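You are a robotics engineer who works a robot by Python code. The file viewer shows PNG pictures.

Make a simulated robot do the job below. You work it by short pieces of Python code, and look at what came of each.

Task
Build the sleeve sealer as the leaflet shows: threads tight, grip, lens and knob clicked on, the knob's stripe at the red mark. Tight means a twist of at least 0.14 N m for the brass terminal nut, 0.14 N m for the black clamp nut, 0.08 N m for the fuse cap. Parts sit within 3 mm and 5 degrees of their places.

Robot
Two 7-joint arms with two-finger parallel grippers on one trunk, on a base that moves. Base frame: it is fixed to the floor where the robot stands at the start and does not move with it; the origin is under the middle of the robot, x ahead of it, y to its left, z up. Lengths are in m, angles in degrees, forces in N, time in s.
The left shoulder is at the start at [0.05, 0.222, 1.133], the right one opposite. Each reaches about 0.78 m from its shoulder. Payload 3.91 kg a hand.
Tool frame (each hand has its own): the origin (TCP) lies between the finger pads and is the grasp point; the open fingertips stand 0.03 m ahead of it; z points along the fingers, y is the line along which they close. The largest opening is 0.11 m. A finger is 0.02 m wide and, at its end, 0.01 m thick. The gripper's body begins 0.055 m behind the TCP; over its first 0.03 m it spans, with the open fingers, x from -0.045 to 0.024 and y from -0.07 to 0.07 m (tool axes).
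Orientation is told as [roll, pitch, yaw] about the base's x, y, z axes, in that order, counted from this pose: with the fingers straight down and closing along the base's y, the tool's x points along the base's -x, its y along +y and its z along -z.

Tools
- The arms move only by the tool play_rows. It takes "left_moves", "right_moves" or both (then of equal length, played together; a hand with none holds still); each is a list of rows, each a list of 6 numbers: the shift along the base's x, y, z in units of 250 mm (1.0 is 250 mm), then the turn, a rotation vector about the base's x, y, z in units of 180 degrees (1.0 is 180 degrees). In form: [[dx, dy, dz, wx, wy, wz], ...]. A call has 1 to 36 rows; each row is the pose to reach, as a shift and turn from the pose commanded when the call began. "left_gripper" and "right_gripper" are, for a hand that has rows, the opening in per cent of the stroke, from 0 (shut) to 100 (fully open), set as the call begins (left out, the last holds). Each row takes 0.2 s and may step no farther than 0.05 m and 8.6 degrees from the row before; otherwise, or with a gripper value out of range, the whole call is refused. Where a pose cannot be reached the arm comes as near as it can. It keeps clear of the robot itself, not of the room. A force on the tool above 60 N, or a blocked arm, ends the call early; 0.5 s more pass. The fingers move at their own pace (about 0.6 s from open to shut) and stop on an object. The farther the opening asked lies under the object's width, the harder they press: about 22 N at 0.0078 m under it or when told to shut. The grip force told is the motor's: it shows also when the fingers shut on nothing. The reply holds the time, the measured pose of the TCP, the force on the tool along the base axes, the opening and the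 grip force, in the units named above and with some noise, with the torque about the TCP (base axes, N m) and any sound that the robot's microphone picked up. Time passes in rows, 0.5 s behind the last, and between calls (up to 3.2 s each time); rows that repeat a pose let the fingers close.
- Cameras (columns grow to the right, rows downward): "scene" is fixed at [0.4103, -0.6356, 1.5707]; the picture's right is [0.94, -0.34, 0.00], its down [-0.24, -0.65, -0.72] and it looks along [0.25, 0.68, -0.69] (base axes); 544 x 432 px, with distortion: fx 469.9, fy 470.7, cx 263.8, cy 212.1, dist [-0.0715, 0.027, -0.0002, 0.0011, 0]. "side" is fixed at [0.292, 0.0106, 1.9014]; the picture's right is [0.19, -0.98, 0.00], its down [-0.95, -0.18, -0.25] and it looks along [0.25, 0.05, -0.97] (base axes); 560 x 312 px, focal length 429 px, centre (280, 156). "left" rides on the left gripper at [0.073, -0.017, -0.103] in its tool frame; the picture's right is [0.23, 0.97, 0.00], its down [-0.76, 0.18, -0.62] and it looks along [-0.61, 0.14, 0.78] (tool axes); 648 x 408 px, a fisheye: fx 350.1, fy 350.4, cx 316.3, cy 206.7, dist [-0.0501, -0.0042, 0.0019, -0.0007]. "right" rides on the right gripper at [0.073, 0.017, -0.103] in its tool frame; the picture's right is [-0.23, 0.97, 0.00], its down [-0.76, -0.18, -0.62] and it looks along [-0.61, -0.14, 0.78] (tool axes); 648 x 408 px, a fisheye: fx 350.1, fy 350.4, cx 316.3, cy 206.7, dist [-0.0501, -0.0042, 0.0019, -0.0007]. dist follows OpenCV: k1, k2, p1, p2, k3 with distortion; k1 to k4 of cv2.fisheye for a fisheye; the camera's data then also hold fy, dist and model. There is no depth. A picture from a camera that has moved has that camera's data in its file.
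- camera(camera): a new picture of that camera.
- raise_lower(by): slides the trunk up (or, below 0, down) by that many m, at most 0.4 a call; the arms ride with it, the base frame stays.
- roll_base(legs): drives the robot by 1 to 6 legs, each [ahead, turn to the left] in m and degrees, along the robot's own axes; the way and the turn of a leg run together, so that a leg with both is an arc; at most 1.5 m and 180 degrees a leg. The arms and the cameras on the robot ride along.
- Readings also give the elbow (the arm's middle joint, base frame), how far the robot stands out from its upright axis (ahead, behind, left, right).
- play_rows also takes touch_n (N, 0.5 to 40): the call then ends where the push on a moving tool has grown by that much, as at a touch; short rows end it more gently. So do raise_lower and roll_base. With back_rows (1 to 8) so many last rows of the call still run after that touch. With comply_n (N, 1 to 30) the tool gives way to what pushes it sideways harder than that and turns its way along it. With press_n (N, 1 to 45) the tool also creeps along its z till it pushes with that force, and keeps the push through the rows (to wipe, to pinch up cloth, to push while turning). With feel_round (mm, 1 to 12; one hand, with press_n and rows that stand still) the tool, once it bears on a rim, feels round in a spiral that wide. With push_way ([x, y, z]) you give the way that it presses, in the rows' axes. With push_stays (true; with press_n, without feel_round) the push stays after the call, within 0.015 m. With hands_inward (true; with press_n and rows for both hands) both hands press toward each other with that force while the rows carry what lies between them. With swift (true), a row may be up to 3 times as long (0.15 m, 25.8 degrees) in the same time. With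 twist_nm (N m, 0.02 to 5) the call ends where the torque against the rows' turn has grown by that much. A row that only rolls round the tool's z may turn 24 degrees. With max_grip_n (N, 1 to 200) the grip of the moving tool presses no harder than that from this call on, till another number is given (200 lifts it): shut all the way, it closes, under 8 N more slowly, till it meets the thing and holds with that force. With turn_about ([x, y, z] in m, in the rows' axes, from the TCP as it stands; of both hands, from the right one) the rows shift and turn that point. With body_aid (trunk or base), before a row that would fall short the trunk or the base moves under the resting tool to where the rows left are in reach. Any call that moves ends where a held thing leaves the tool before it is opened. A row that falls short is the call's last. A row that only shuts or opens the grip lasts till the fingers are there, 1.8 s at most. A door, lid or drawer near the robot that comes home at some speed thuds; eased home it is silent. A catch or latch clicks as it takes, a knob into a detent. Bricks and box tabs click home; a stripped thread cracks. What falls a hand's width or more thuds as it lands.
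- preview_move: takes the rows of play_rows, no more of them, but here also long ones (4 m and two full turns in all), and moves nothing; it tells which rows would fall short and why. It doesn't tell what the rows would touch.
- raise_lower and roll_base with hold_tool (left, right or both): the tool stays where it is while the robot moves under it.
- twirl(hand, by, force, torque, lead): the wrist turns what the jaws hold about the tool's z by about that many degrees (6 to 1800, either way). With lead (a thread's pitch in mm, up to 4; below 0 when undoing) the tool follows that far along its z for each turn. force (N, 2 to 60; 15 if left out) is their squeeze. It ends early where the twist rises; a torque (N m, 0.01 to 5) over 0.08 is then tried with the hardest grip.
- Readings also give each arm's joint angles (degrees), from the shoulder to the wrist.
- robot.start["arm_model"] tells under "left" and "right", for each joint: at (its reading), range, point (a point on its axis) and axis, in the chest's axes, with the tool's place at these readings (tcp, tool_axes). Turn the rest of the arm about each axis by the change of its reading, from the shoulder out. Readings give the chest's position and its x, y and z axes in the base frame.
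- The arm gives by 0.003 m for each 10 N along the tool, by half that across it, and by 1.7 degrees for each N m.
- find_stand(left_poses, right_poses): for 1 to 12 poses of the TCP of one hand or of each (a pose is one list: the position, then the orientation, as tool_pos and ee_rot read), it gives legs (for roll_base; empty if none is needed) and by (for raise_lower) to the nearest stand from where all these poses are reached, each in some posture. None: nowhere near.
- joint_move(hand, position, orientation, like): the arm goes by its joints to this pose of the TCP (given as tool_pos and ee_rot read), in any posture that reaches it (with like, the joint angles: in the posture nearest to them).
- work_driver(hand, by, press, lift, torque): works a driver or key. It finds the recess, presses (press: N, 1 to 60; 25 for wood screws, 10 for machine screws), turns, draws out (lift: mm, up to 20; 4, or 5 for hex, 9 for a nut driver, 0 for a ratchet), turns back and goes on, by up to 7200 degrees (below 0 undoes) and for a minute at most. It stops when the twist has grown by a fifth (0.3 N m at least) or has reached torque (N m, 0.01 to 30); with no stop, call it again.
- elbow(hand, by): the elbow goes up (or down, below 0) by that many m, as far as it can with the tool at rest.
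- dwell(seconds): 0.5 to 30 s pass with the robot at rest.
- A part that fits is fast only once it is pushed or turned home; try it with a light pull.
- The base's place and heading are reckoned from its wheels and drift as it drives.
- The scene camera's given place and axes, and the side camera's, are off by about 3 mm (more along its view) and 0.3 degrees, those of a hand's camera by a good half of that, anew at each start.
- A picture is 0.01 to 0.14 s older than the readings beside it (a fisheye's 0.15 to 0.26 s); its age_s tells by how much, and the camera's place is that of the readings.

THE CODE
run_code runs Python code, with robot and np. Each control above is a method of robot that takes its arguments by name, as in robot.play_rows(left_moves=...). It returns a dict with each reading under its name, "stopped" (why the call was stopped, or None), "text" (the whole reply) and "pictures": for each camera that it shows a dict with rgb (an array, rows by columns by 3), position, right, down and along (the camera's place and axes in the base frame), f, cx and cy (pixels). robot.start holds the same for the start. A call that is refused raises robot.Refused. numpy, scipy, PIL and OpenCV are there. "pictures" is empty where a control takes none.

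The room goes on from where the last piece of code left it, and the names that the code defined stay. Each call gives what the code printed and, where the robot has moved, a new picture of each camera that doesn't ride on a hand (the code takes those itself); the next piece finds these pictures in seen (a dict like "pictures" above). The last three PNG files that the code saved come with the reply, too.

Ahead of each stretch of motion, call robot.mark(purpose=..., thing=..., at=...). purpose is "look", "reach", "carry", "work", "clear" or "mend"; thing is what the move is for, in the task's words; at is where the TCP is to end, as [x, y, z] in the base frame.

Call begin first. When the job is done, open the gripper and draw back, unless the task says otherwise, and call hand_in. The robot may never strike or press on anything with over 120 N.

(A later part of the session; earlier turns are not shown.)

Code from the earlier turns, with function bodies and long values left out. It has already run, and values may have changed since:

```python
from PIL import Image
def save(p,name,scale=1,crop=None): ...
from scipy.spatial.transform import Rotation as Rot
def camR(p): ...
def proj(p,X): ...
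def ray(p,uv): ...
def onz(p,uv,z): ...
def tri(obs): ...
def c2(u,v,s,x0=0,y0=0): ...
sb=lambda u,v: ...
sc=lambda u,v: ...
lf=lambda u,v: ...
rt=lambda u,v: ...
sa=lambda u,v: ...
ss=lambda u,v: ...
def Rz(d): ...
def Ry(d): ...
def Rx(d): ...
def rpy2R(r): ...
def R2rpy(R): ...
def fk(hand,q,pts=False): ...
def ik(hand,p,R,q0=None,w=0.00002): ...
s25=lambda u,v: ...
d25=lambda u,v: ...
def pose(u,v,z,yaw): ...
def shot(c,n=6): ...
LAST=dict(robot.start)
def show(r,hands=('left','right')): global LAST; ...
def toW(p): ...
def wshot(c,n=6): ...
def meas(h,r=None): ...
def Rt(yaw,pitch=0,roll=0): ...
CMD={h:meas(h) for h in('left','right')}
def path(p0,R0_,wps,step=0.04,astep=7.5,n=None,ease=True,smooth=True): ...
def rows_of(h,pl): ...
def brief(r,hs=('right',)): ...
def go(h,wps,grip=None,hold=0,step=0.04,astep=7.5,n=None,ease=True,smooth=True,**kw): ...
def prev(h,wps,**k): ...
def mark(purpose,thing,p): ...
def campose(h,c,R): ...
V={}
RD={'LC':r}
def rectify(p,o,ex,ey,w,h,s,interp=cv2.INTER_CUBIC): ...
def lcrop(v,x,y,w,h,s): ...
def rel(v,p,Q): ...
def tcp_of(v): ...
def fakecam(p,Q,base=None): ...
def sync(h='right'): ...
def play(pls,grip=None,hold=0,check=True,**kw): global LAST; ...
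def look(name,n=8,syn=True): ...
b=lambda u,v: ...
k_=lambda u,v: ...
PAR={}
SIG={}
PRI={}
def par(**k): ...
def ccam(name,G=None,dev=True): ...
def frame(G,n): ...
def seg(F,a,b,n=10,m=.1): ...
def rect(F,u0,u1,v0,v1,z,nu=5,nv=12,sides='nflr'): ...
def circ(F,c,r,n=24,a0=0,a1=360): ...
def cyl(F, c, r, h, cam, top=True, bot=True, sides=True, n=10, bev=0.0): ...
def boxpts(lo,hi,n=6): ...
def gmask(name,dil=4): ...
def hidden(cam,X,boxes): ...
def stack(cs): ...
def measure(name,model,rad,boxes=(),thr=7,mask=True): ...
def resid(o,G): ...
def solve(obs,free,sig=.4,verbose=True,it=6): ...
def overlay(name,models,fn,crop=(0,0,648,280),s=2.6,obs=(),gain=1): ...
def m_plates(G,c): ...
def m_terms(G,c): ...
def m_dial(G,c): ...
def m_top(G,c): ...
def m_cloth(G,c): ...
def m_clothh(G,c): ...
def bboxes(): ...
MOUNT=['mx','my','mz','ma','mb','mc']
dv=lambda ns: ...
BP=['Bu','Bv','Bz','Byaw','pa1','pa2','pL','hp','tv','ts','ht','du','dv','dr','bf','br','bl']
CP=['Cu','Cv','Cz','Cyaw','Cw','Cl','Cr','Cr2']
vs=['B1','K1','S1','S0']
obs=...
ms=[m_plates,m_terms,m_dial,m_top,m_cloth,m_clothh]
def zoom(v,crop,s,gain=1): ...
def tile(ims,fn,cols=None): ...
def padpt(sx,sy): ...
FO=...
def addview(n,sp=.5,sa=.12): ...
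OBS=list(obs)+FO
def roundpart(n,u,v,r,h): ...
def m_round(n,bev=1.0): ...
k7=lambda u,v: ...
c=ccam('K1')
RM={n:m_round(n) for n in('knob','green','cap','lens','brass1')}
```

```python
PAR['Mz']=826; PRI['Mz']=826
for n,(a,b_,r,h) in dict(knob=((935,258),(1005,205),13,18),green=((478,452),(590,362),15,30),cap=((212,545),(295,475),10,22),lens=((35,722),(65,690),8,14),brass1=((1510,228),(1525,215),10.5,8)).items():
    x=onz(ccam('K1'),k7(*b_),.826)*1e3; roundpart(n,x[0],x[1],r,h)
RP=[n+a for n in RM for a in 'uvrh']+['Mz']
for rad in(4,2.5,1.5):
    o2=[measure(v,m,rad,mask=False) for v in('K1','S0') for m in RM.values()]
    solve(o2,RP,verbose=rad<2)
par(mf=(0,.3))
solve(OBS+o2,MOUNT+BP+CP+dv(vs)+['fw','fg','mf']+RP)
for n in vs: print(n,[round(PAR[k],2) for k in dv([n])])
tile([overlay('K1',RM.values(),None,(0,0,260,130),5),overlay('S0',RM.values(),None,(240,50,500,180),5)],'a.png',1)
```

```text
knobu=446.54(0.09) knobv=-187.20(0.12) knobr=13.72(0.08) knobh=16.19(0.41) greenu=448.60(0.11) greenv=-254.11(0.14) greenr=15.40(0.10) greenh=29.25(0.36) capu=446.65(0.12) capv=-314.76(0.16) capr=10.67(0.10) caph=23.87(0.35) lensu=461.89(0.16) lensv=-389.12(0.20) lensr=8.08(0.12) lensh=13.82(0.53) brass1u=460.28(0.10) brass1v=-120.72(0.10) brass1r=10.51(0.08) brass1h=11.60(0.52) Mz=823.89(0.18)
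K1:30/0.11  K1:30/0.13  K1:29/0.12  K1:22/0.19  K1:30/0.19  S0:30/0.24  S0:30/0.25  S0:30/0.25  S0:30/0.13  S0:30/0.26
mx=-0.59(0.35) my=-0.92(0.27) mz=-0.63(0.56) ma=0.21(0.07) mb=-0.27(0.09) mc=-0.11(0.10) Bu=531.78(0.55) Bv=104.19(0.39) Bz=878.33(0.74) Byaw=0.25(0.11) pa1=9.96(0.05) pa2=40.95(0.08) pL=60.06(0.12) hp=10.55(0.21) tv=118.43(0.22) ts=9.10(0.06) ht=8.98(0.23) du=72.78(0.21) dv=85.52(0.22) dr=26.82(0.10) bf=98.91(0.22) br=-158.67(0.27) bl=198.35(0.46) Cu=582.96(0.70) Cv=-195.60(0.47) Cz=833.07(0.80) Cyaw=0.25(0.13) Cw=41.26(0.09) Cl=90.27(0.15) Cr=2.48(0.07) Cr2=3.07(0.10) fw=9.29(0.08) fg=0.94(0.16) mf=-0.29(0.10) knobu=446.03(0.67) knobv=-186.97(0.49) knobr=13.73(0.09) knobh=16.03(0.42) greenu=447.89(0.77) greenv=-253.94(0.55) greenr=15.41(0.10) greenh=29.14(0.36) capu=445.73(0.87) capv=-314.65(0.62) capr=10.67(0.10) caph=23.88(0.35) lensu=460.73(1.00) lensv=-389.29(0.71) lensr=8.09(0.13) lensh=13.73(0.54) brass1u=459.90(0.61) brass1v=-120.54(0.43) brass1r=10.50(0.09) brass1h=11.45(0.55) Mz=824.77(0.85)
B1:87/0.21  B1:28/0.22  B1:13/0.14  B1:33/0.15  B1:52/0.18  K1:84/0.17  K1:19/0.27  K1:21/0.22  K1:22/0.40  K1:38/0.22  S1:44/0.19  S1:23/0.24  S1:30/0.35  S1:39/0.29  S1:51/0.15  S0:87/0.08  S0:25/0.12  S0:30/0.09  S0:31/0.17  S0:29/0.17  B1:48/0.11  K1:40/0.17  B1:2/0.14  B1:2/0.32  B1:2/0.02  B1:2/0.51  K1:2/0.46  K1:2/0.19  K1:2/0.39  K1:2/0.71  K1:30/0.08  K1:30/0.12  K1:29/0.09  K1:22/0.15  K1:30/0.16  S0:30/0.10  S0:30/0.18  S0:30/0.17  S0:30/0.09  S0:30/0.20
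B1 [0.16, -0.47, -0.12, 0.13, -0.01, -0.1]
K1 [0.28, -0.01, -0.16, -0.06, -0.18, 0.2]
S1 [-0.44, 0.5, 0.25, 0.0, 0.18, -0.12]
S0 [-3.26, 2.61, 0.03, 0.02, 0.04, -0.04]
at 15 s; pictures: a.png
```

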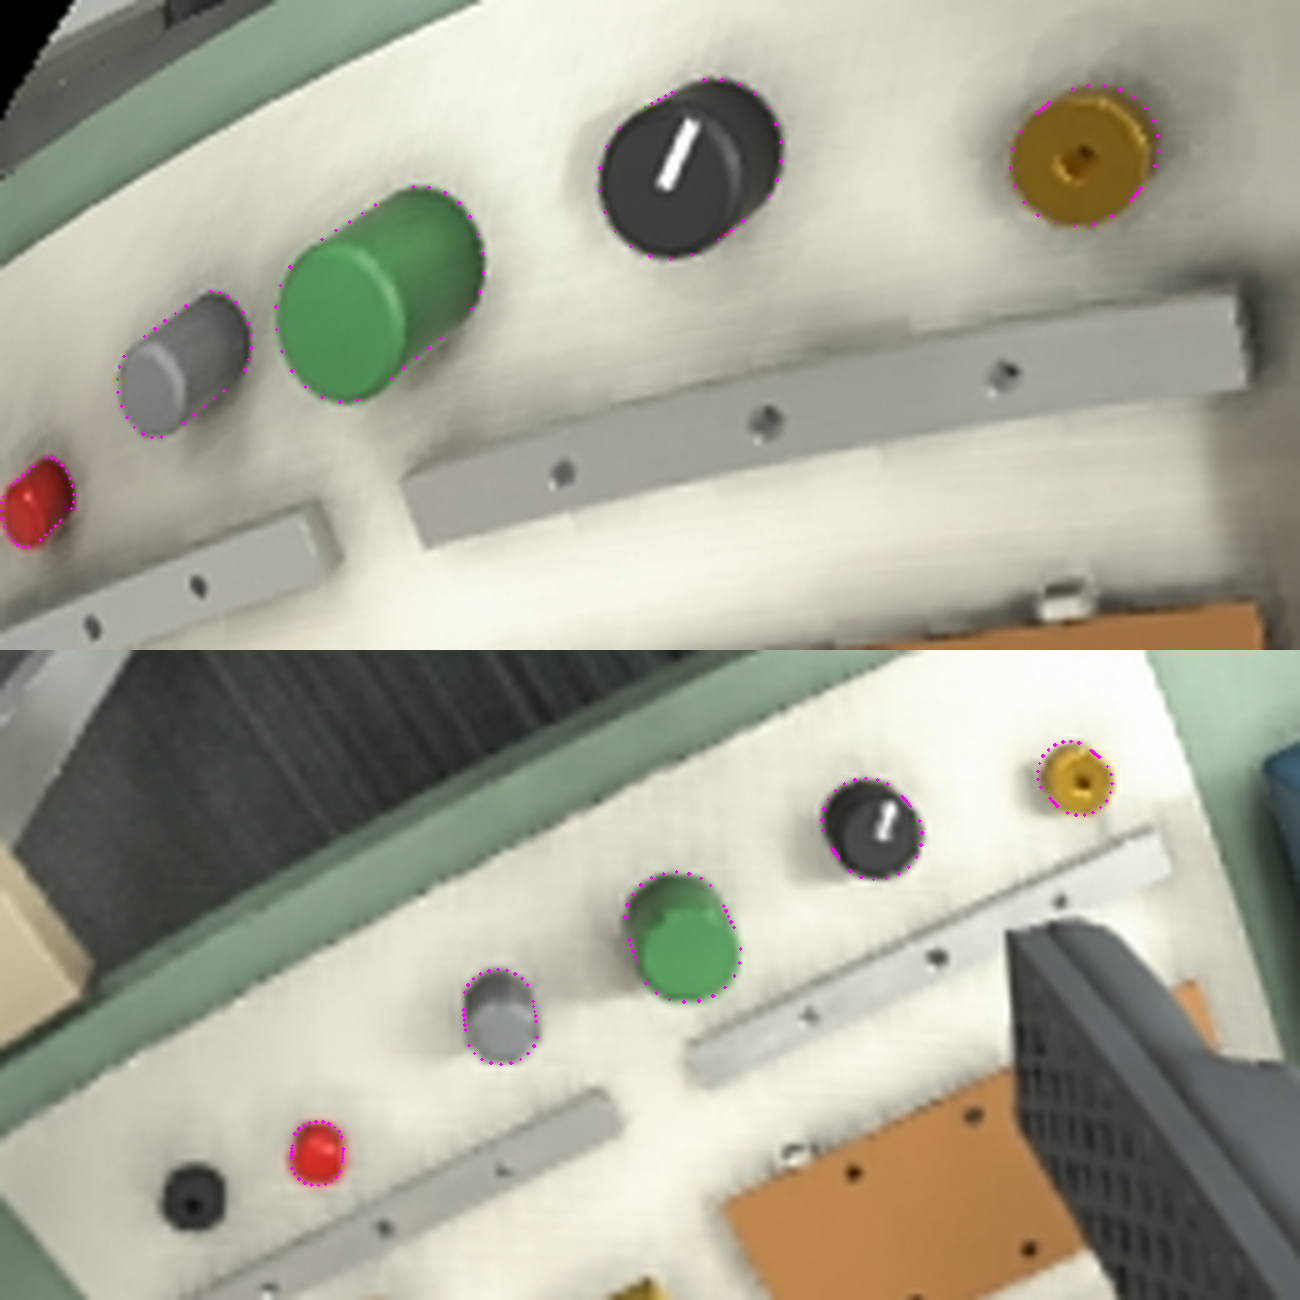

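```python
OBS+=o2
a,b_=onz(ccam('K1'),k7(930,262),.841),onz(ccam('K1'),k7(970,170),.841); print('stripe',np.degrees(np.arctan2(*(b_-a)[[1,0]])))
mark('reach','knob',(0.446,-0.187,0.858))
go('right',[((0.48,-0.125,0.94),Rt(4,1)),((0.446,-0.187,0.895),Rt(0))],hold=1); look('K2'); addview('K2')
def refit(view,models,free=(),rads=(4,2,1.2),boxes=(),mask=True,keep=True,devs=True):
    for rad in rads:
        o=[measure(view,m,rad,boxes,mask=mask) for m in models]
        solve(o,list(free)+(dv([view]) if devs else []),verbose=rad==rads[-1])
    if devs: print(view,'dev',[round(PAR[k],2) for k in dv([view])])
    if keep: OBS.extend([x for x in o if x['ok'].sum()>2])
    return o
o=refit('K2',list(RM.values())+[m_cloth,m_clothh,m_top])
overlay('K2',list(RM.values())+[m_cloth,m_clothh,m_top],'a.png',obs=o)
```

```text
stripe 140.30551600589618
t 17.2 stopped: None
right pos [ 0.4467 -0.1863  0.8942] d_cmd mm [ 0.7  0.7 -0.8] drot [-0.2 -0.2  0.3] F [ 0.1 -0.3 -0.5] T [-0.02 -0.04  0.05] open 0.0455 grip 0.1 q [85.6, 95.6, -122.2, 141.6, -120.3, 68.0, -116.4]
  >> right joints allow a turn about the tool's z of: [290.0, -50.0]
K2 tcp(cam) [ 0.4466 -0.1866  0.8948] vs cmd mm [ 0.59  0.42 -0.25] rot [-0.24 -0.22  0.48]

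K2:30/0.18  K2:26/0.19  K2:30/0.18  K2:30/0.19  K2:22/0.38  K2:5/0.14
K2 dev [0.23, 1.87, 1.65, 0.02, -0.03, -0.23]
at 17 s; pictures: scene, side, a.png
```

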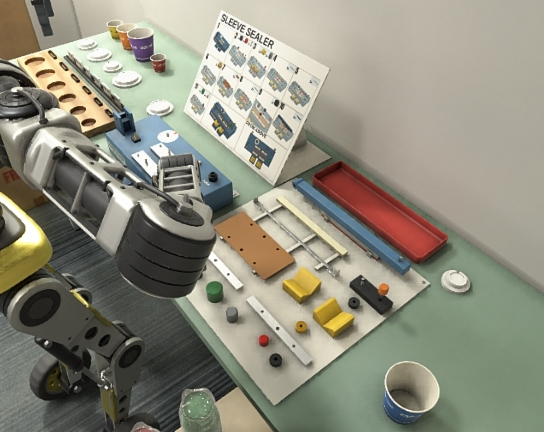

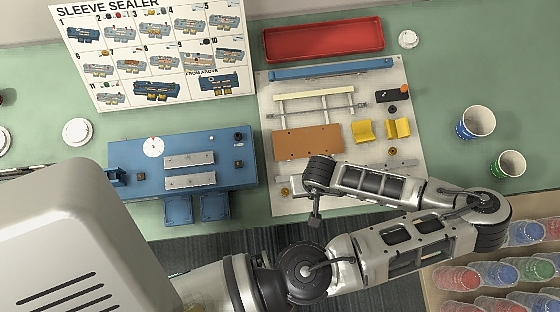

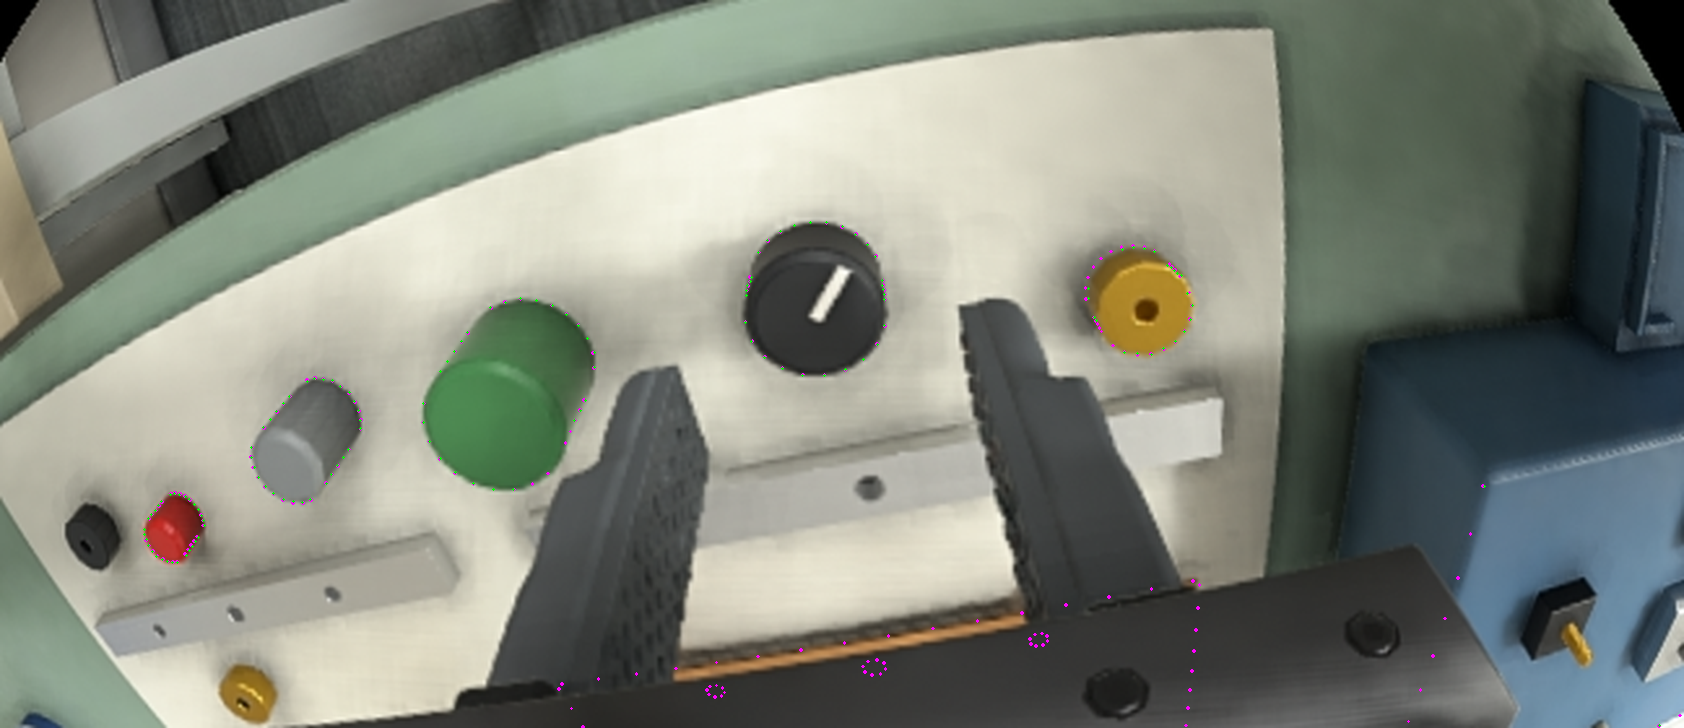

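```python
vs=['B1','K1','S1','S0','K2']
def loosen(n,sp=.8,sa=.15):
    for a in 'xyz': SIG[n+'.'+a]=sp
    for a in 'abc': SIG[n+'.'+a]=sa
for n in vs:
    if n!='S0': loosen(n)
def addview(n,sp=.8,sa=.15):
    par(**{n+'.'+a:(0,sp) for a in 'xyz'},**{n+'.'+a:(0,sa) for a in 'abc'})
PAR['mf']=0
def gsolve(extra=(),verbose=True):
    class Tr(dict):
        def __getitem__(s,k): s.used.add(k); return dict.__getitem__(s,k)
        def get(s,k,d=None): s.used.add(k); return dict.get(s,k,d)
    G=Tr(PAR); G.used=set()
    for o in OBS: resid(o,G)
    fr=[k for k in PAR if k in G.used and k not in('mf','bn')]
    sd=solve(OBS,fr,verbose=False)
    if verbose:
        print(' '.join(f'{k}={PAR[k]:.2f}({sd[k]:.2f})' for k in MOUNT+['Bu','Bv','Bz','Byaw','Mz']+list(extra)))
        for n in list(dict.fromkeys(o['view'] for o in OBS))[-6:]: print('  ',n,[round(PAR[k],2) for k in dv([n])],'med',np.median(np.abs(np.concatenate([resid(o,PAR) for o in OBS if o['view']==n]))).round(2))
    return sd
def rep(view,p,Q):
    # map pose -> pose to command, using this view's own offset
    d=np.array([PAR[view+'.'+a] for a in 'xyz'])*1e-3; Rd=Rot.from_rotvec(np.radians([PAR[view+'.'+a] for a in 'abc'])).as_matrix()
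    return np.array(p,float)-d, Rd.T@Q
gsolve(RP)
def stripe_dir(name,cen,z,r=.012):
    c=ccam(name); s=20000; im=rectify(c,np.array([cen[0]-r,cen[1]-r,z]),[1,0,0],[0,1,0],2*r,2*r,s).astype(float).mean(2)
    yy,xx=np.mgrid[:im.shape[0],:im.shape[1]]; X=(xx+.5)/s-r; Y=(yy+.5)/s-r; ins=np.hypot(X,Y)<r
    w=np.clip(im-(np.median(im[ins])+im[ins].max())/2,0,None)*ins; m=np.array([(w*X).sum(),(w*Y).sum()])/w.sum()
    Cv=np.cov(np.stack([X.ravel(),Y.ravel()]),aweights=w.ravel()); e=np.linalg.eigh(Cv)[1][:,1]; e*=np.sign(e@m)
    return np.degrees(np.arctan2(e[1],e[0])),np.degrees(np.arctan2(m[1],m[0])),m*1e3
kc=np.array([PAR['knobu'],PAR['knobv']])*1e-3; kz=(PAR['Mz']+PAR['knobh'])*1e-3
print(stripe_dir('K2',kc,kz),stripe_dir('K1',kc,kz))
```

```text
mx=-0.26(0.36) my=-0.93(0.28) mz=-1.17(0.54) ma=0.18(0.08) mb=-0.26(0.10) mc=-0.12(0.09) Bu=531.89(0.66) Bv=103.79(0.53) Bz=877.34(0.84) Byaw=0.29(0.11) Mz=823.37(0.92) knobu=446.45(0.62) knobv=-188.07(0.53) knobr=13.75(0.06) knobh=16.19(0.30) greenu=448.55(0.68) greenv=-255.12(0.61) greenr=15.52(0.07) greenh=28.92(0.25) capu=446.49(0.75) capv=-315.86(0.69) capr=10.70(0.07) caph=23.60(0.22) lensu=461.93(0.86) lensv=-390.45(0.81) lensr=8.33(0.08) lensh=13.34(0.25) brass1u=460.26(0.59) brass1v=-121.33(0.47) brass1r=10.40(0.06) brass1h=11.83(0.34) Mz=823.37(0.92)
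   B1 [0.12, -0.72, -0.79, 0.04, 0.01, -0.12] med 0.18
   K1 [0.16, -0.64, -0.67, -0.08, -0.2, 0.26] med 0.17
   S1 [-0.74, 0.68, 0.49, -0.1, 0.19, -0.09] med 0.22
   S0 [-3.45, 0.41, 0.15, 0.14, 0.04, 0.13] med 0.14
   K2 [0.42, 0.83, 0.66, 0.06, -0.11, -0.11] med 0.15
(np.float64(139.66472253081247), np.float64(136.49348912391088), array([-4.1033,  3.8948])) (np.float64(139.96044039346697), np.float64(143.82273710134342), array([-4.2891,  3.1365]))
at 17 s; pictures: none, as the robot has not moved
```

```python
def grip(o,h='right',n=1,**kw): return play({h:[CMD[h]]*n},{h:o},check=False,**kw)
gp=rep('K2',(PAR['knobu']*1e-3,PAR['knobv']*1e-3,PAR['Mz']*1e-3+.034),Rt(0))
mark('reach','knob',gp[0])
go('right',[gp],step=.02); grip(0); look('K3'); addview('K3')
o=refit('K3',[RM[k] for k in('green','cap','lens','brass1')],keep=True)
overlay('K3',list(RM.values()),'a.png',(100,20,500,260),3.5,obs=o)
```

```text
t 18.4 stopped: None
right pos [ 0.4454 -0.1894  0.8567] d_cmd mm [-0.6 -0.5 -0. ] drot [ 0.06  0.09 -0.31] F [0.2 0.  0.2] T [0.   0.   0.01] open 0.0455 grip 0.1 q [80.7, 90.6, -126.0, 136.2, -125.9, 60.6, -112.6]
  >> right joints allow a turn about the tool's z of: [280.0, -60.0]
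t 19.4 stopped: None
right pos [ 0.445  -0.1893  0.8565] d_cmd mm [-1.  -0.4 -0.2] drot [ 0.06  0.09 -0.31] F [-0.6 -0.4 -0.2] T [-0.01 -0.01  0.01] open 0.0265 grip 22.2 q [80.6, 90.5, -126.0, 136.3, -125.9, 60.6, -112.5]
  >> left_mean force: [-0.11, -0.38, 0.17]
  >> right_mean force: [-0.1, -0.01, 0.14]
  >> right joints allow a turn about the tool's z of: [280.0, -60.0]
K3 tcp(cam) [ 0.4455 -0.1873  0.8547] vs cmd mm [-0.51  1.59 -1.97] rot [ 0.02  0.1  -0.17]

K3:21/0.33  K3:30/0.28  K3:30/0.21  K3:15/0.74
K3 dev [-1.16, -2.11, 2.18, 0.22, 0.07, -0.03]
at 19 s; pictures: scene, side, a.png
```

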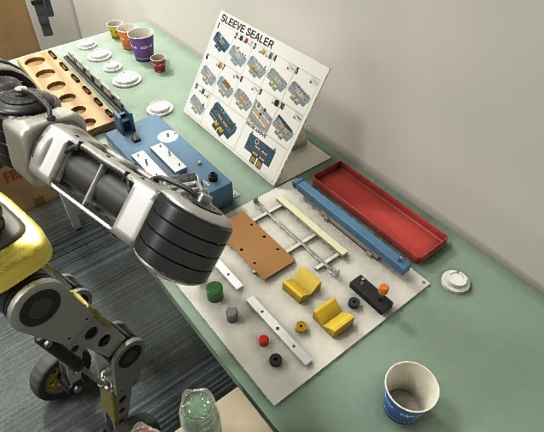

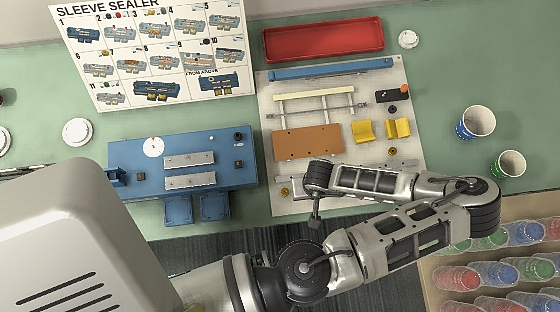

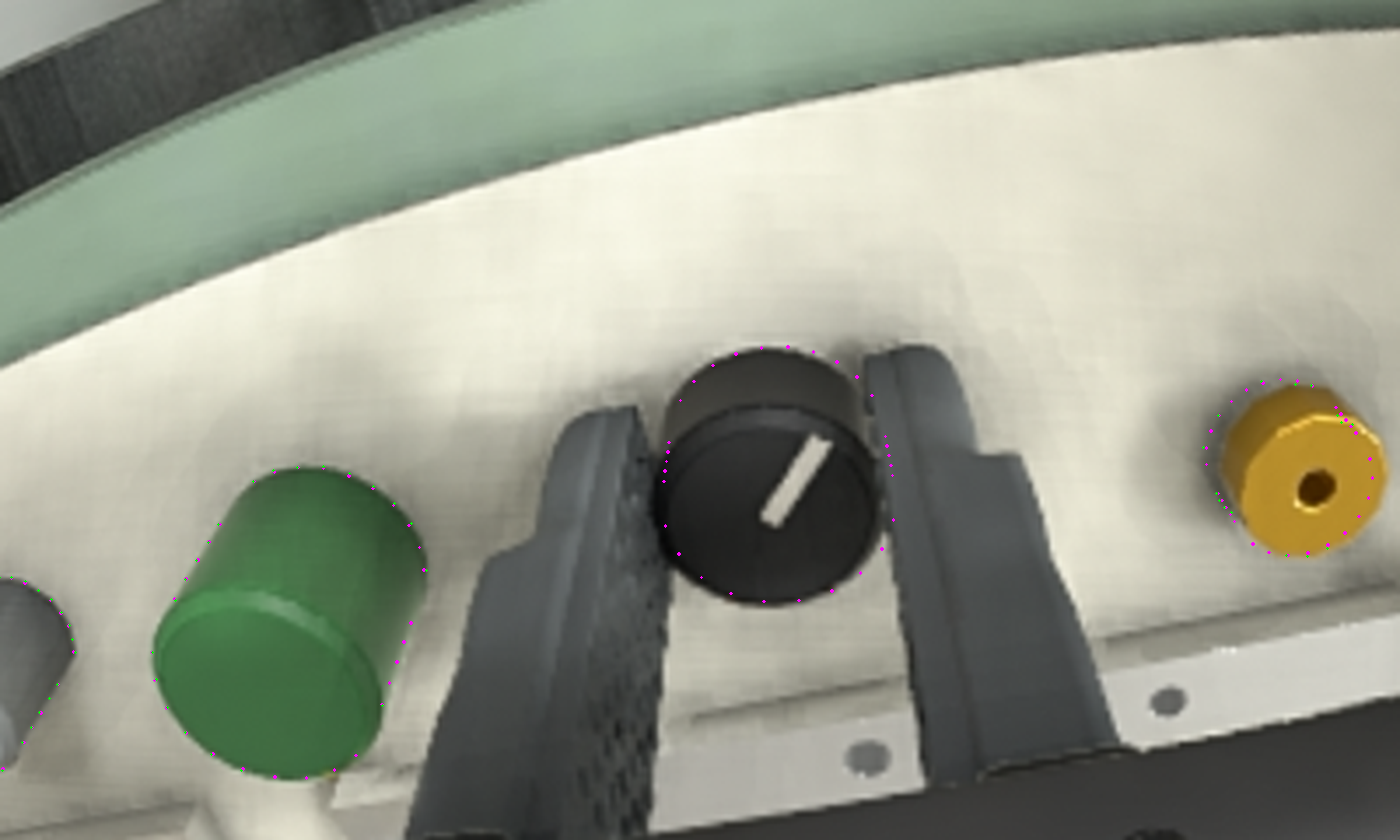

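```python
OBS[:]=[o for o in OBS if o['view']!='K3']
def fuse_prior(name,cmd=None):
    p1,Q1=tcp_of(V[name]); p2,Q2=meas('right',RD[name]); ps=[p1,p2]; Qs=[Q1,Q2]
    if cmd is not None: ps.append(cmd[0]); Qs.append(cmd[1])
    V[name]['tcp']=(np.mean(ps,0),Rot.from_matrix(np.array(Qs)).mean().as_matrix())
def setprior(name,cmd=None,sp=.7,sa=.12):
    old=ccam(name)['T'] if name+'.x' in PAR else None
    fuse_prior(name,cmd); addview(name,sp,sa)
    if old is not None:
        p,Q=V[name]['tcp']; PAR.update(zip(dv([name]),np.r_[(old[0]-p)*1e3,np.degrees(Rot.from_matrix(old[1]@Q.T).as_rotvec())]))
for n in('B1','K1','K2','K3'): setprior(n)
def look(name,n=8,usecmd=False):
    V[name]=wshot('right',n); RD[name]=LAST; V[name]['open']=LAST['right_opening']; V[name]['cmd']=CMD['right']
    fuse_prior(name,CMD['right'] if usecmd else None); addview(name,.7,.12); p,Q=V[name]['tcp']
    print(name,'read',p,'vs cmd mm',np.round((p-CMD['right'][0])*1e3,2),'rot',np.round(np.degrees(Rot.from_matrix(Q@CMD['right'][1].T).as_rotvec()),2))
def fix(name):
    p,Q=ccam(name)['T']; print('fix',name,p*1e3,'vs cmd mm',np.round((p-CMD['right'][0])*1e3,2),'rot',np.round(np.degrees(Rot.from_matrix(Q@CMD['right'][1].T).as_rotvec()),2)); CMD['right']=(p,Q)
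def sync(h='right'):
    v=toW(robot.camera(camera=h)['pictures'][h]); a=tcp_of(v); b=meas(h); CMD[h]=((a[0]+b[0])/2,Rot.from_matrix(np.array([a[1],b[1]])).mean().as_matrix()); return CMD[h]
for a in 'xyzabc': PAR['K3.'+a]=0
PAR['K3.y']=-1.5; PAR['K3.z']=1
o=refit('K3',[RM[k] for k in('green','cap','lens','brass1')],rads=(3,2,1.2))
gsolve(RP)
par(Hu=(PAR['knobu'],3),Hv=(PAR['knobv']-1,3))
def m_knobheld(G,c): return cyl((np.array([G['Hu'],G['Hv'],G['Mz']]),np.eye(3)),(0,0,0),G['knobr'],G['knobh'],c,bev=1,sides=False,n=16)
o2=refit('K3',[m_knobheld],['Hu','Hv'],mask=1,keep=False,devs=False)
p,Q=ccam('K3')['T']; HELD=Q.T@(np.array([PAR['Hu'],PAR['Hv'],PAR['Mz']])*1e-3-p); print('knob bottom in tool',HELD*1e3)
sd_=stripe_dir('K3',np.array([PAR['Hu'],PAR['Hv']])*1e-3,(PAR['Mz']+PAR['knobh'])*1e-3); print(sd_)
fix('K3')
overlay('K3',[RM[k] for k in('green','cap','lens','brass1')]+[m_knobheld],'a.png',(100,20,520,260),3.5,obs=o+o2)
```

```text
K3:19/0.20  K3:30/0.29  K3:30/0.19  K3:21/0.44
K3 dev [-0.26, -1.95, 0.03, 0.01, 0.04, -0.06]
mx=-0.26(0.35) my=-1.00(0.25) mz=-1.13(0.53) ma=0.16(0.07) mb=-0.26(0.09) mc=-0.12(0.09) Bu=532.24(0.61) Bv=104.25(0.46) Bz=877.20(0.73) Byaw=0.24(0.10) Mz=823.17(0.78) knobu=446.68(0.51) knobv=-187.45(0.40) knobr=13.75(0.06) knobh=16.22(0.29) greenu=448.73(0.55) greenv=-254.50(0.46) greenr=15.55(0.06) greenh=28.88(0.19) capu=446.59(0.60) capv=-315.15(0.53) capr=10.64(0.05) caph=23.80(0.16) lensu=462.11(0.69) lensv=-389.78(0.63) lensr=8.42(0.06) lensh=13.30(0.17) brass1u=460.52(0.49) brass1v=-120.72(0.36) brass1r=10.41(0.05) brass1h=11.92(0.29) Mz=823.17(0.78)
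   B1 [0.39, -0.23, -0.53, 0.02, 0.02, -0.05] med 0.18
   K1 [-0.46, -0.34, -0.34, -0.03, -0.16, 0.2] med 0.16
   S1 [-0.65, 0.83, 0.28, -0.08, 0.16, -0.12] med 0.22
   S0 [-3.14, 1.13, -0.0, 0.12, 0.07, 0.09] med 0.15
   K2 [0.59, 1.32, 0.81, 0.05, -0.1, -0.04] med 0.14
   K3 [-0.07, -1.32, -0.09, 0.01, 0.03, -0.08] med 0.22
Hu=446.69(0.05) Hv=-189.54(0.08)
K3:24/0.18
knob bottom in tool [-1.6201  0.0721 32.3582]
(np.float64(138.34030032744084), np.float64(132.60553117588626), array([-3.7626,  4.091 ]))
fix K3 [ 445.2034 -189.602   855.5327] vs cmd mm [-0.32 -2.3   0.79] rot [ 0.03  0.02 -0.15]
at 19 s; pictures: a.png
```

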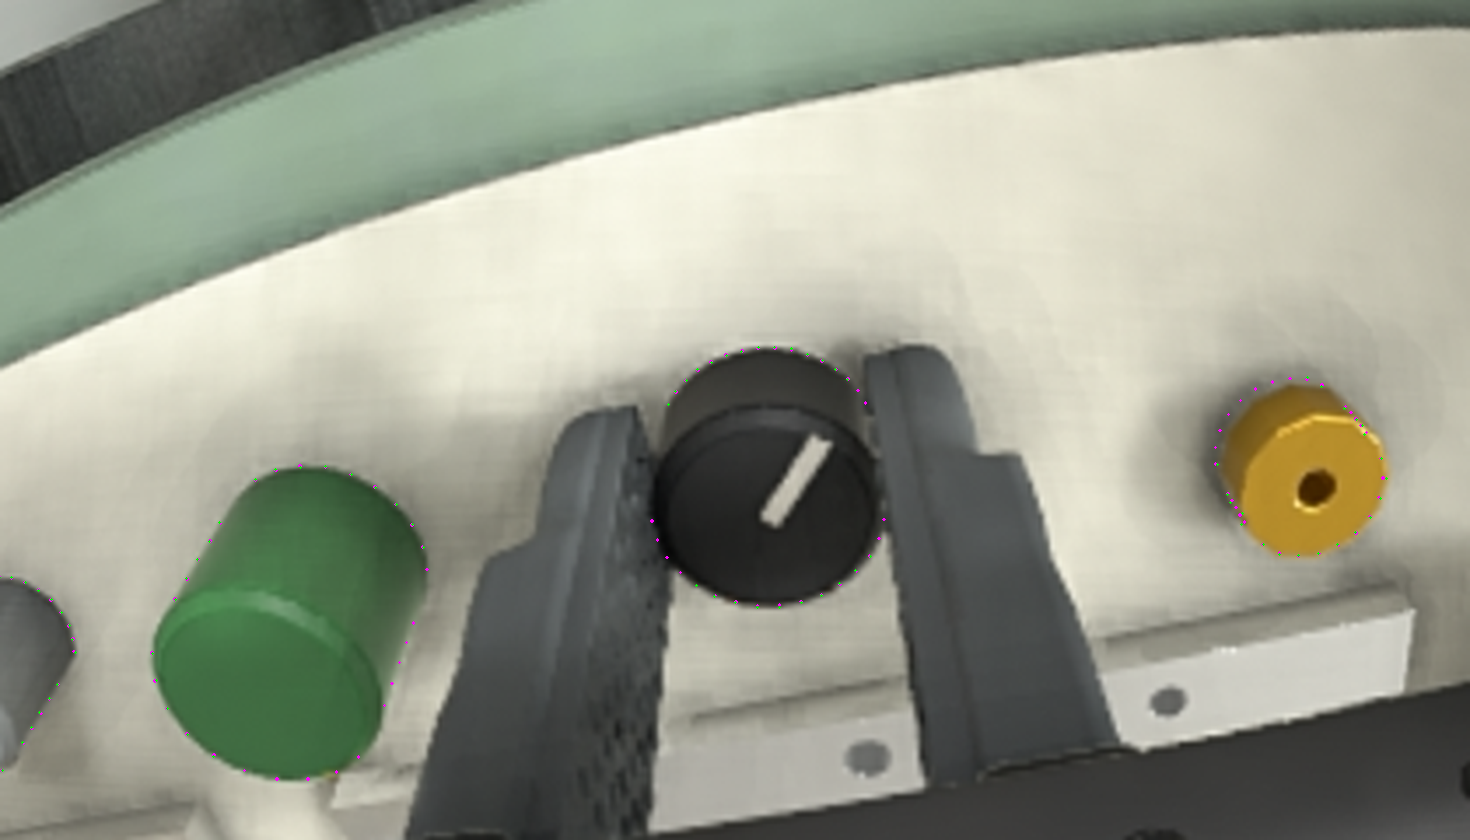

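```python
OBS[:]=[o for o in OBS if o.get('model') is not RM['brass1']]
def Bpt(u,v,z): F=frame(PAR,'B'); return (F[0]+F[1]@np.array([u,v,z],float))*1e-3
def place(pt,Q,held=None): return (np.array(pt)-Q@(HELD if held is None else held),Q)
Qk=Rt(-138.3); tgt=place(Bpt(PAR['du'],PAR['dv'],42),Qk)
mark('carry','knob',place(Bpt(PAR['du'],PAR['dv'],2),Qk)[0])
go('right',[((0.449,-0.188,0.885),Rt(0)),((0.52,-0.11,0.955),Rt(-40)),((0.585,0.08,0.975),Rt(-105)),tgt],hold=1); look('D1')
BMS=[m_plates,m_terms,m_dial,m_top]
def heldbox(name,lo,hi):
    p,Q=ccam(name)['T']; return ((p*1e3,Q),lo,hi)
o=refit('D1',BMS,boxes=bboxes()+[heldbox('D1',(-17,-15,15),(14,15,34))])
overlay('D1',BMS,'a.png',obs=o)
```

```text
t 24.3 stopped: None
right pos [0.6068 0.1931 0.9508] d_cmd mm [ 1.   1.9 -0.8] drot [ 0.06 -0.22  0.1 ] F [ 0.2 -0.6 -0.4] T [0.01 0.01 0.  ] open 0.0265 grip 21.4 q [85.3, 9.8, -97.9, 82.2, -93.8, 80.7, 43.2]
  >> right joints allow a turn about the tool's z of: [130.0, -210.0]
D1 read [0.6061 0.1926 0.9515] vs cmd mm [ 0.19  1.4  -0.08] rot [ 0.06 -0.2   0.15]

D1:6/0.17  D1:7/0.34  D1:6/0.38  D1:20/0.38
D1 dev [0.24, -1.44, -0.98, -0.11, -0.11, -0.46]
at 24 s; pictures: scene, side, a.png
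```

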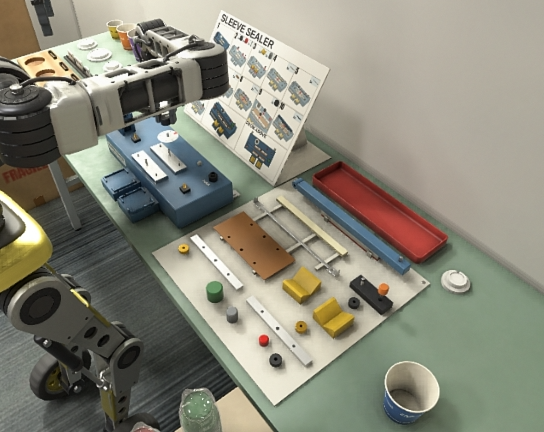

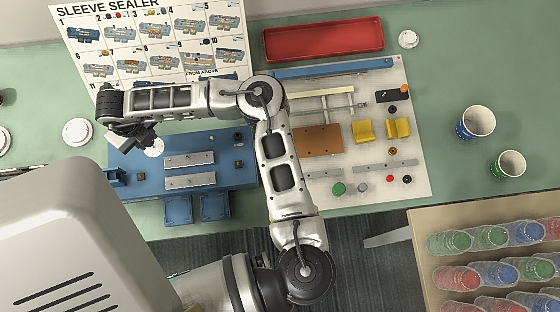

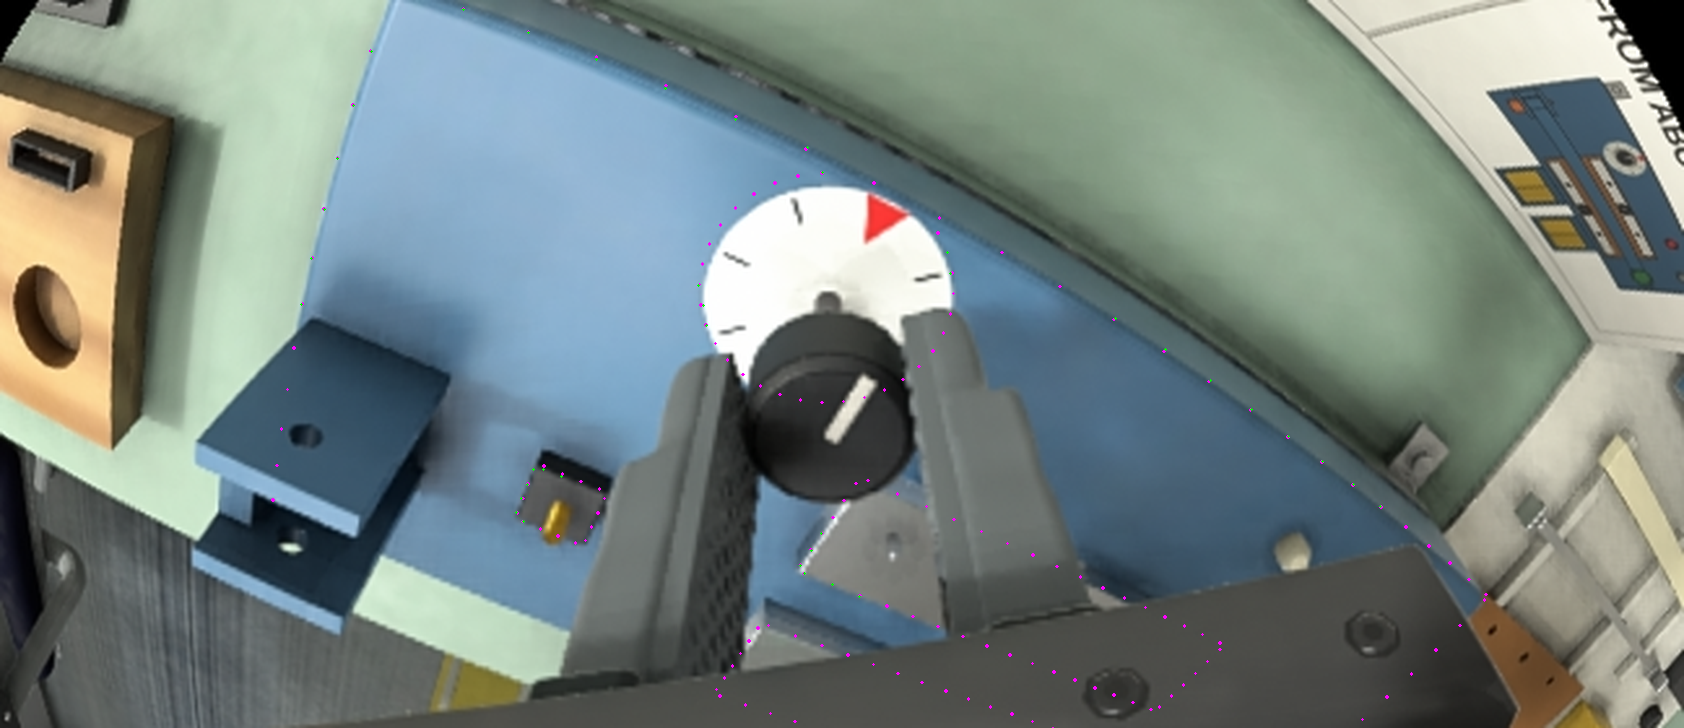

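```python
OBS[:]=[o for o in OBS if o['view']!='D1' and o.get('model') not in(m_dial,m_top)]
par(dz=(1,1.5))
def m_dial(G,c): return [circ(frame(G,'B'),(G['du'],G['dv'],G['dz']),G['dr'],48,20,340)]
b8=lambda u,v:(ccam('B1'),c2(u,v,8,390,50)); d_=lambda u,v:(ccam('D1'),c2(u,v,2.6))
def toB(X): F=frame(PAR,'B'); return F[1].T@(np.array(X)*1e3-F[0])
for n,(a,c) in dict(farcheek_out_r=((1308,726),(358,516)),farcheek_out_l=((1572,760),(196,441)),near_in_r=((1420,462),(340,617)),near_in_l=((1690,514),(193,552)),near_out_r=((1438,410),(340,632)),near_out_l=((1700,475),(193,567)),far_in_r=((1326,681),(358,535)),far_in_l=((1590,722),(196,461)),far_foot_r=((1063,392),(450,376))).items():
    X,e=tri([b8(*a),d_(*c)]); print(n,toB(X).round(1),e)
zoom(V['D1'],(250,55,390,205),8).save('a.png'); zoom(V['D1'],(60,110,250,255),7,1.5).save('b.png')
```

```text
farcheek_out_r [ 17.3 155.6  55.9] [[-0.4, -0.1], [-0.6, 0.2]]
farcheek_out_l [ 17.2 194.8  55.4] [[-0.4, -0.1], [-0.6, 0.2]]
near_in_r [-12.3 155.6  56. ] [[-0.1, -0.0], [-0.1, 0.0]]
near_in_l [-13.6 194.6  56. ] [[-0.3, -0.1], [-0.4, 0.2]]
near_out_r [-17.6 155.3  55.7] [[-0.3, -0.1], [-0.3, 0.1]]
near_out_l [-18.  194.2  56. ] [[0.2, 0.1], [0.3, -0.1]]
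far_in_r [ 12.2 155.1  55.8] [[-0.7, -0.1], [-1.0, 0.3]]
far_in_l [ 12.3 194.5  55.5] [[-0.4, -0.1], [-0.6, 0.2]]
far_foot_r [ 17.  155.2   1.4] [[-0.2, -0.0], [-0.3, 0.1]]
at 24 s; pictures: a.png, b.png
```

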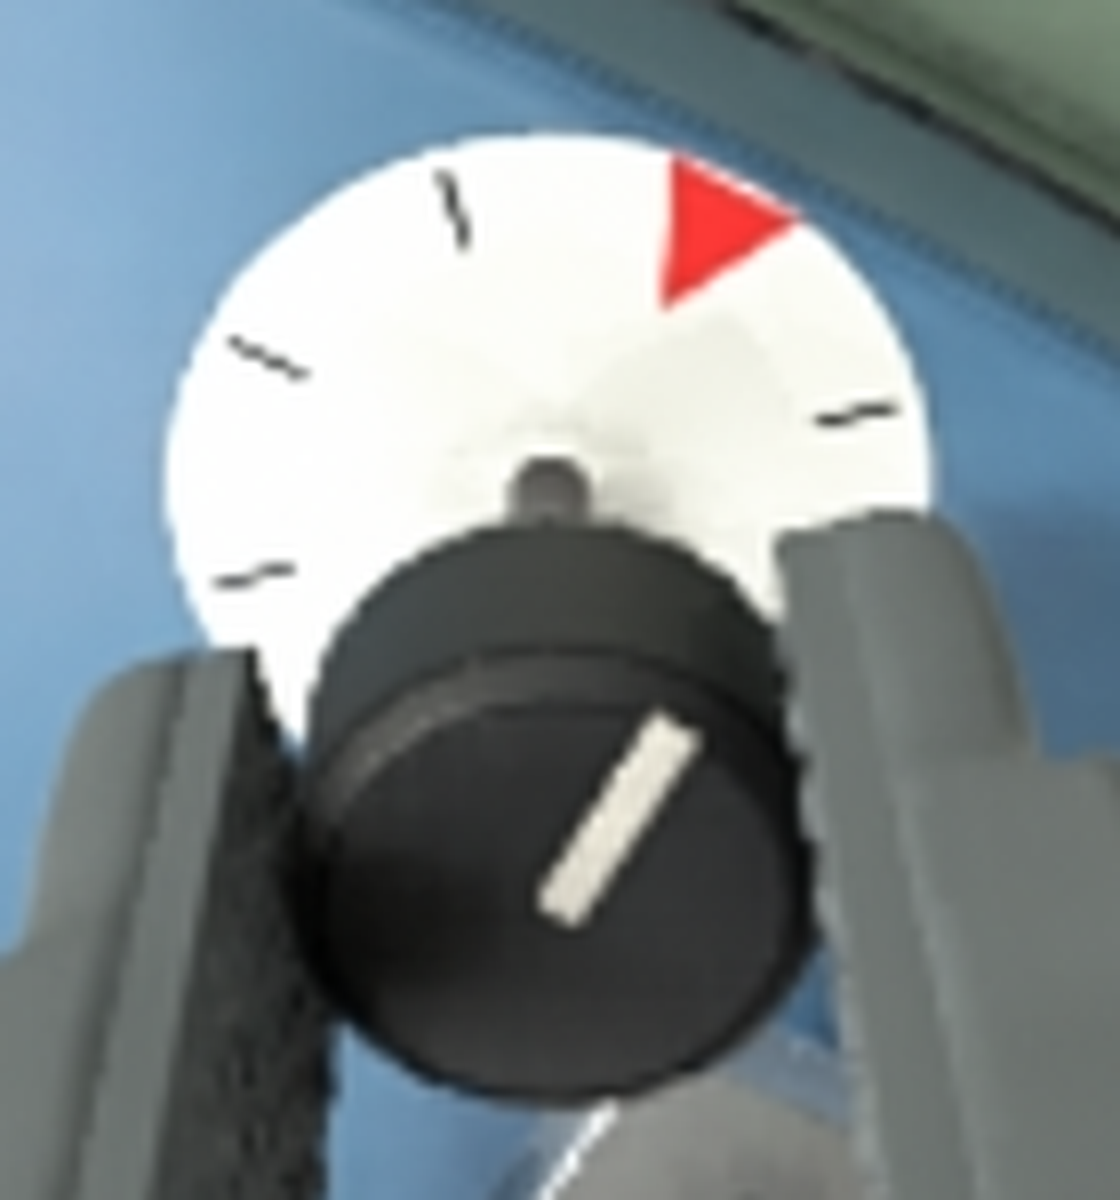

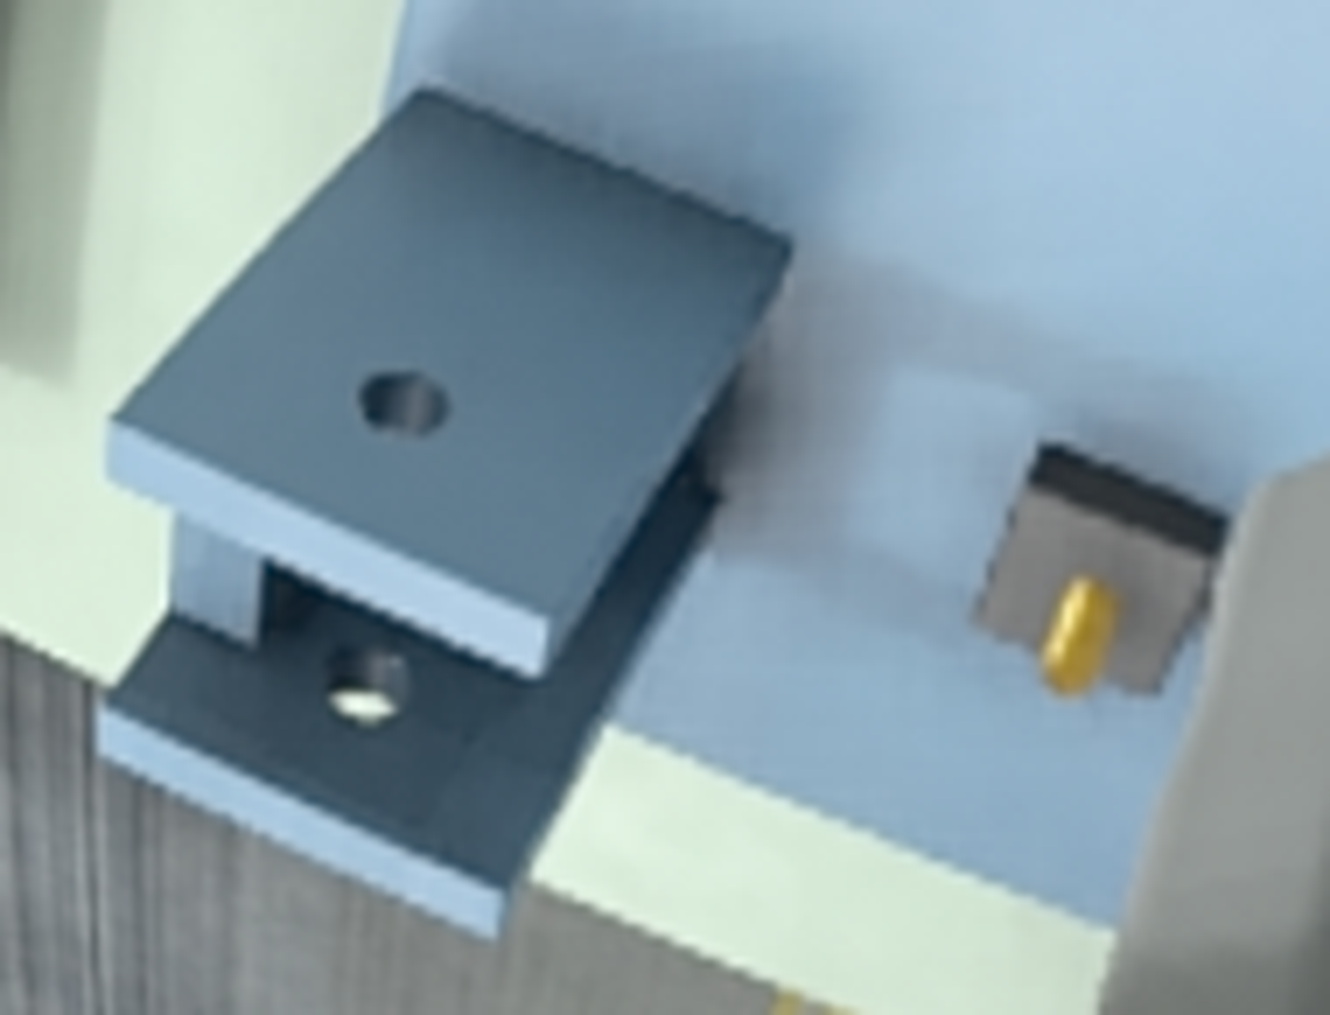

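```python
par(h1=(12.5,1),h2=(17.5,1),hv0=(155,2),hv1=(195,2),hz=(56,2),hhv=(175,2),hhz=(42,4),hhr=(3.2,1),sr=(3,1))
PAR['dz']=PRI['dz']=1.8; PAR['du']=71.3
def circu(F,c,r,n=12):
    t=np.radians((np.arange(n)+.5)/n*360); L=np.stack([0*t,np.cos(t),np.sin(t)],1); T=np.stack([0*t,-np.sin(t),np.cos(t)],1)
    return (F[0]+(np.array(c,float)+r*L)@F[1].T)*1e-3, T@F[1].T
def m_hinge(G,c):
    F=frame(G,'B'); o=rect(F,G['h1'],G['h2'],G['hv0'],G['hv1'],G['hz'],2,8)+rect(F,-G['h2'],-G['h1'],G['hv0'],G['hv1'],G['hz'],2,8)
    s=np.sign((F[1].T@(c['position']*1e3-F[0]))[0])
    o+=[seg(F,(s*G['h2'],G['hv1'],5),(s*G['h2'],G['hv1'],52),8),seg(F,(s*G['h2'],G['hv0'],G['dz']-.3),(s*G['h2'],G['hv1'],G['dz']-.3),8)]
    return o
def m_hhole(G,c):
    F=frame(G,'B'); s=np.sign((F[1].T@(c['position']*1e3-F[0]))[0])
    return [circu(F,(s*G['h2'],G['hhv'],G['hhz']),G['hhr']),circu(F,(-s*G['h1'],G['hhv'],G['hhz']),G['hhr'])]
def m_shaft(G,c): return cyl(frame(G,'B'),(G['du'],G['dv'],G['dz']),G['sr'],7,c,top=False,n=6)
def bboxes(hinge=True):
    F=frame(PAR,'B'); return ([(F,(-18,155,0),(18,195,56))] if hinge else [])+[(F,(-2.5,116,0),(2.5,121,22)),(F,(-2.5,-121,0),(2.5,-116,22)),(F,(27.5,-2.5,0),(32.5,2.5,29)),(F,(-32.5,-2.5,0),(-27.5,2.5,29))]
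def onplane(c,uv,axis,val,F=None):
    F=F or frame(PAR,'B'); o=F[1].T@(c['position']*1e3-F[0]); d=F[1].T@ray(c,uv)[0]; return o+d*(val-o[axis])/d[axis]
h0=onplane(ccam('D1'),c2(404,404,7,60,110),0,17.5); print(h0,onplane(ccam('D1'),c2(366,684,7,60,110),0,-12.5),onplane(ccam('B1'),c2(1500,349,8,390,50),0,-17.5)); PAR['hhv'],PAR['hhz']=h0[1:]
for a in 'xyzabc': PAR['D1.'+a]=0
PAR['D1.y']=-1.4
hb=[heldbox('D1',(-17,-15,15),(14,15,34))]
for rad in(3,2,1.2):
    o=[measure(v,m_dial,rad) for v in('B1','K1','S1','S0')]+[measure(v,m_hinge,rad) for v in('B1','S1','D1')]+[measure('D1',m,rad,hb+bboxes()) for m in(m_plates,m_terms,m_dial,m_shaft)]+[measure(v,m_hhole,rad,thr=4) for v in('B1','D1')]
    old=list(OBS); OBS+=o; gsolve(['du','dv','dz','dr','h1','h2','hv0','hv1','hz','hhv','hhz','hhr','sr','hp','ht','tv'],verbose=rad<2)
    if rad>1.5: OBS[:]=old
BMS=[m_plates,m_terms,m_dial,m_hinge,m_hhole]
overlay('D1',BMS+[m_shaft],'a.png',(50,50,400,260),4.5,obs=o); overlay('B1',BMS+[m_shaft],'b.png',(330,0,620,180),5,obs=o)
```

```text
[ 17.5    174.6874  40.872 ] [-12.5    174.6866  41.157 ] [-17.5    176.8928  39.5734]
mx=-0.40(0.32) my=-1.37(0.24) mz=-1.50(0.46) ma=0.04(0.06) mb=-0.15(0.08) mc=-0.20(0.08) Bu=531.59(0.39) Bv=104.63(0.35) Bz=877.68(1.15) Byaw=0.36(0.08) Mz=823.10(0.66) du=71.84(0.15) dv=84.68(0.16) dz=1.31(1.01) dr=26.59(0.06) h1=12.09(0.06) h2=17.91(0.06) hv0=155.33(0.27) hv1=194.87(0.33) hz=55.84(1.01) hhv=175.03(0.30) hhz=40.88(1.01) hhr=3.75(0.06) sr=3.17(0.13) hp=10.24(1.01) ht=8.67(1.01) tv=118.74(0.20)
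   K1 [-0.7, -0.51, -0.3, -0.0, -0.18, 0.26] med 0.13
   S1 [-0.39, 0.58, 0.44, -0.09, 0.13, -0.07] med 0.22
   S0 [-2.38, 0.52, 0.02, 0.06, 0.1, 0.15] med 0.14
   K2 [0.68, 1.51, 0.7, -0.0, 0.0, -0.0] med 0.12
   K3 [-0.1, -1.04, -0.02, 0.01, 0.0, -0.09] med 0.19
   D1 [0.29, -0.3, -0.32, -0.09, -0.04, -0.09] med 0.15
at 24 s; pictures: a.png, b.png
```

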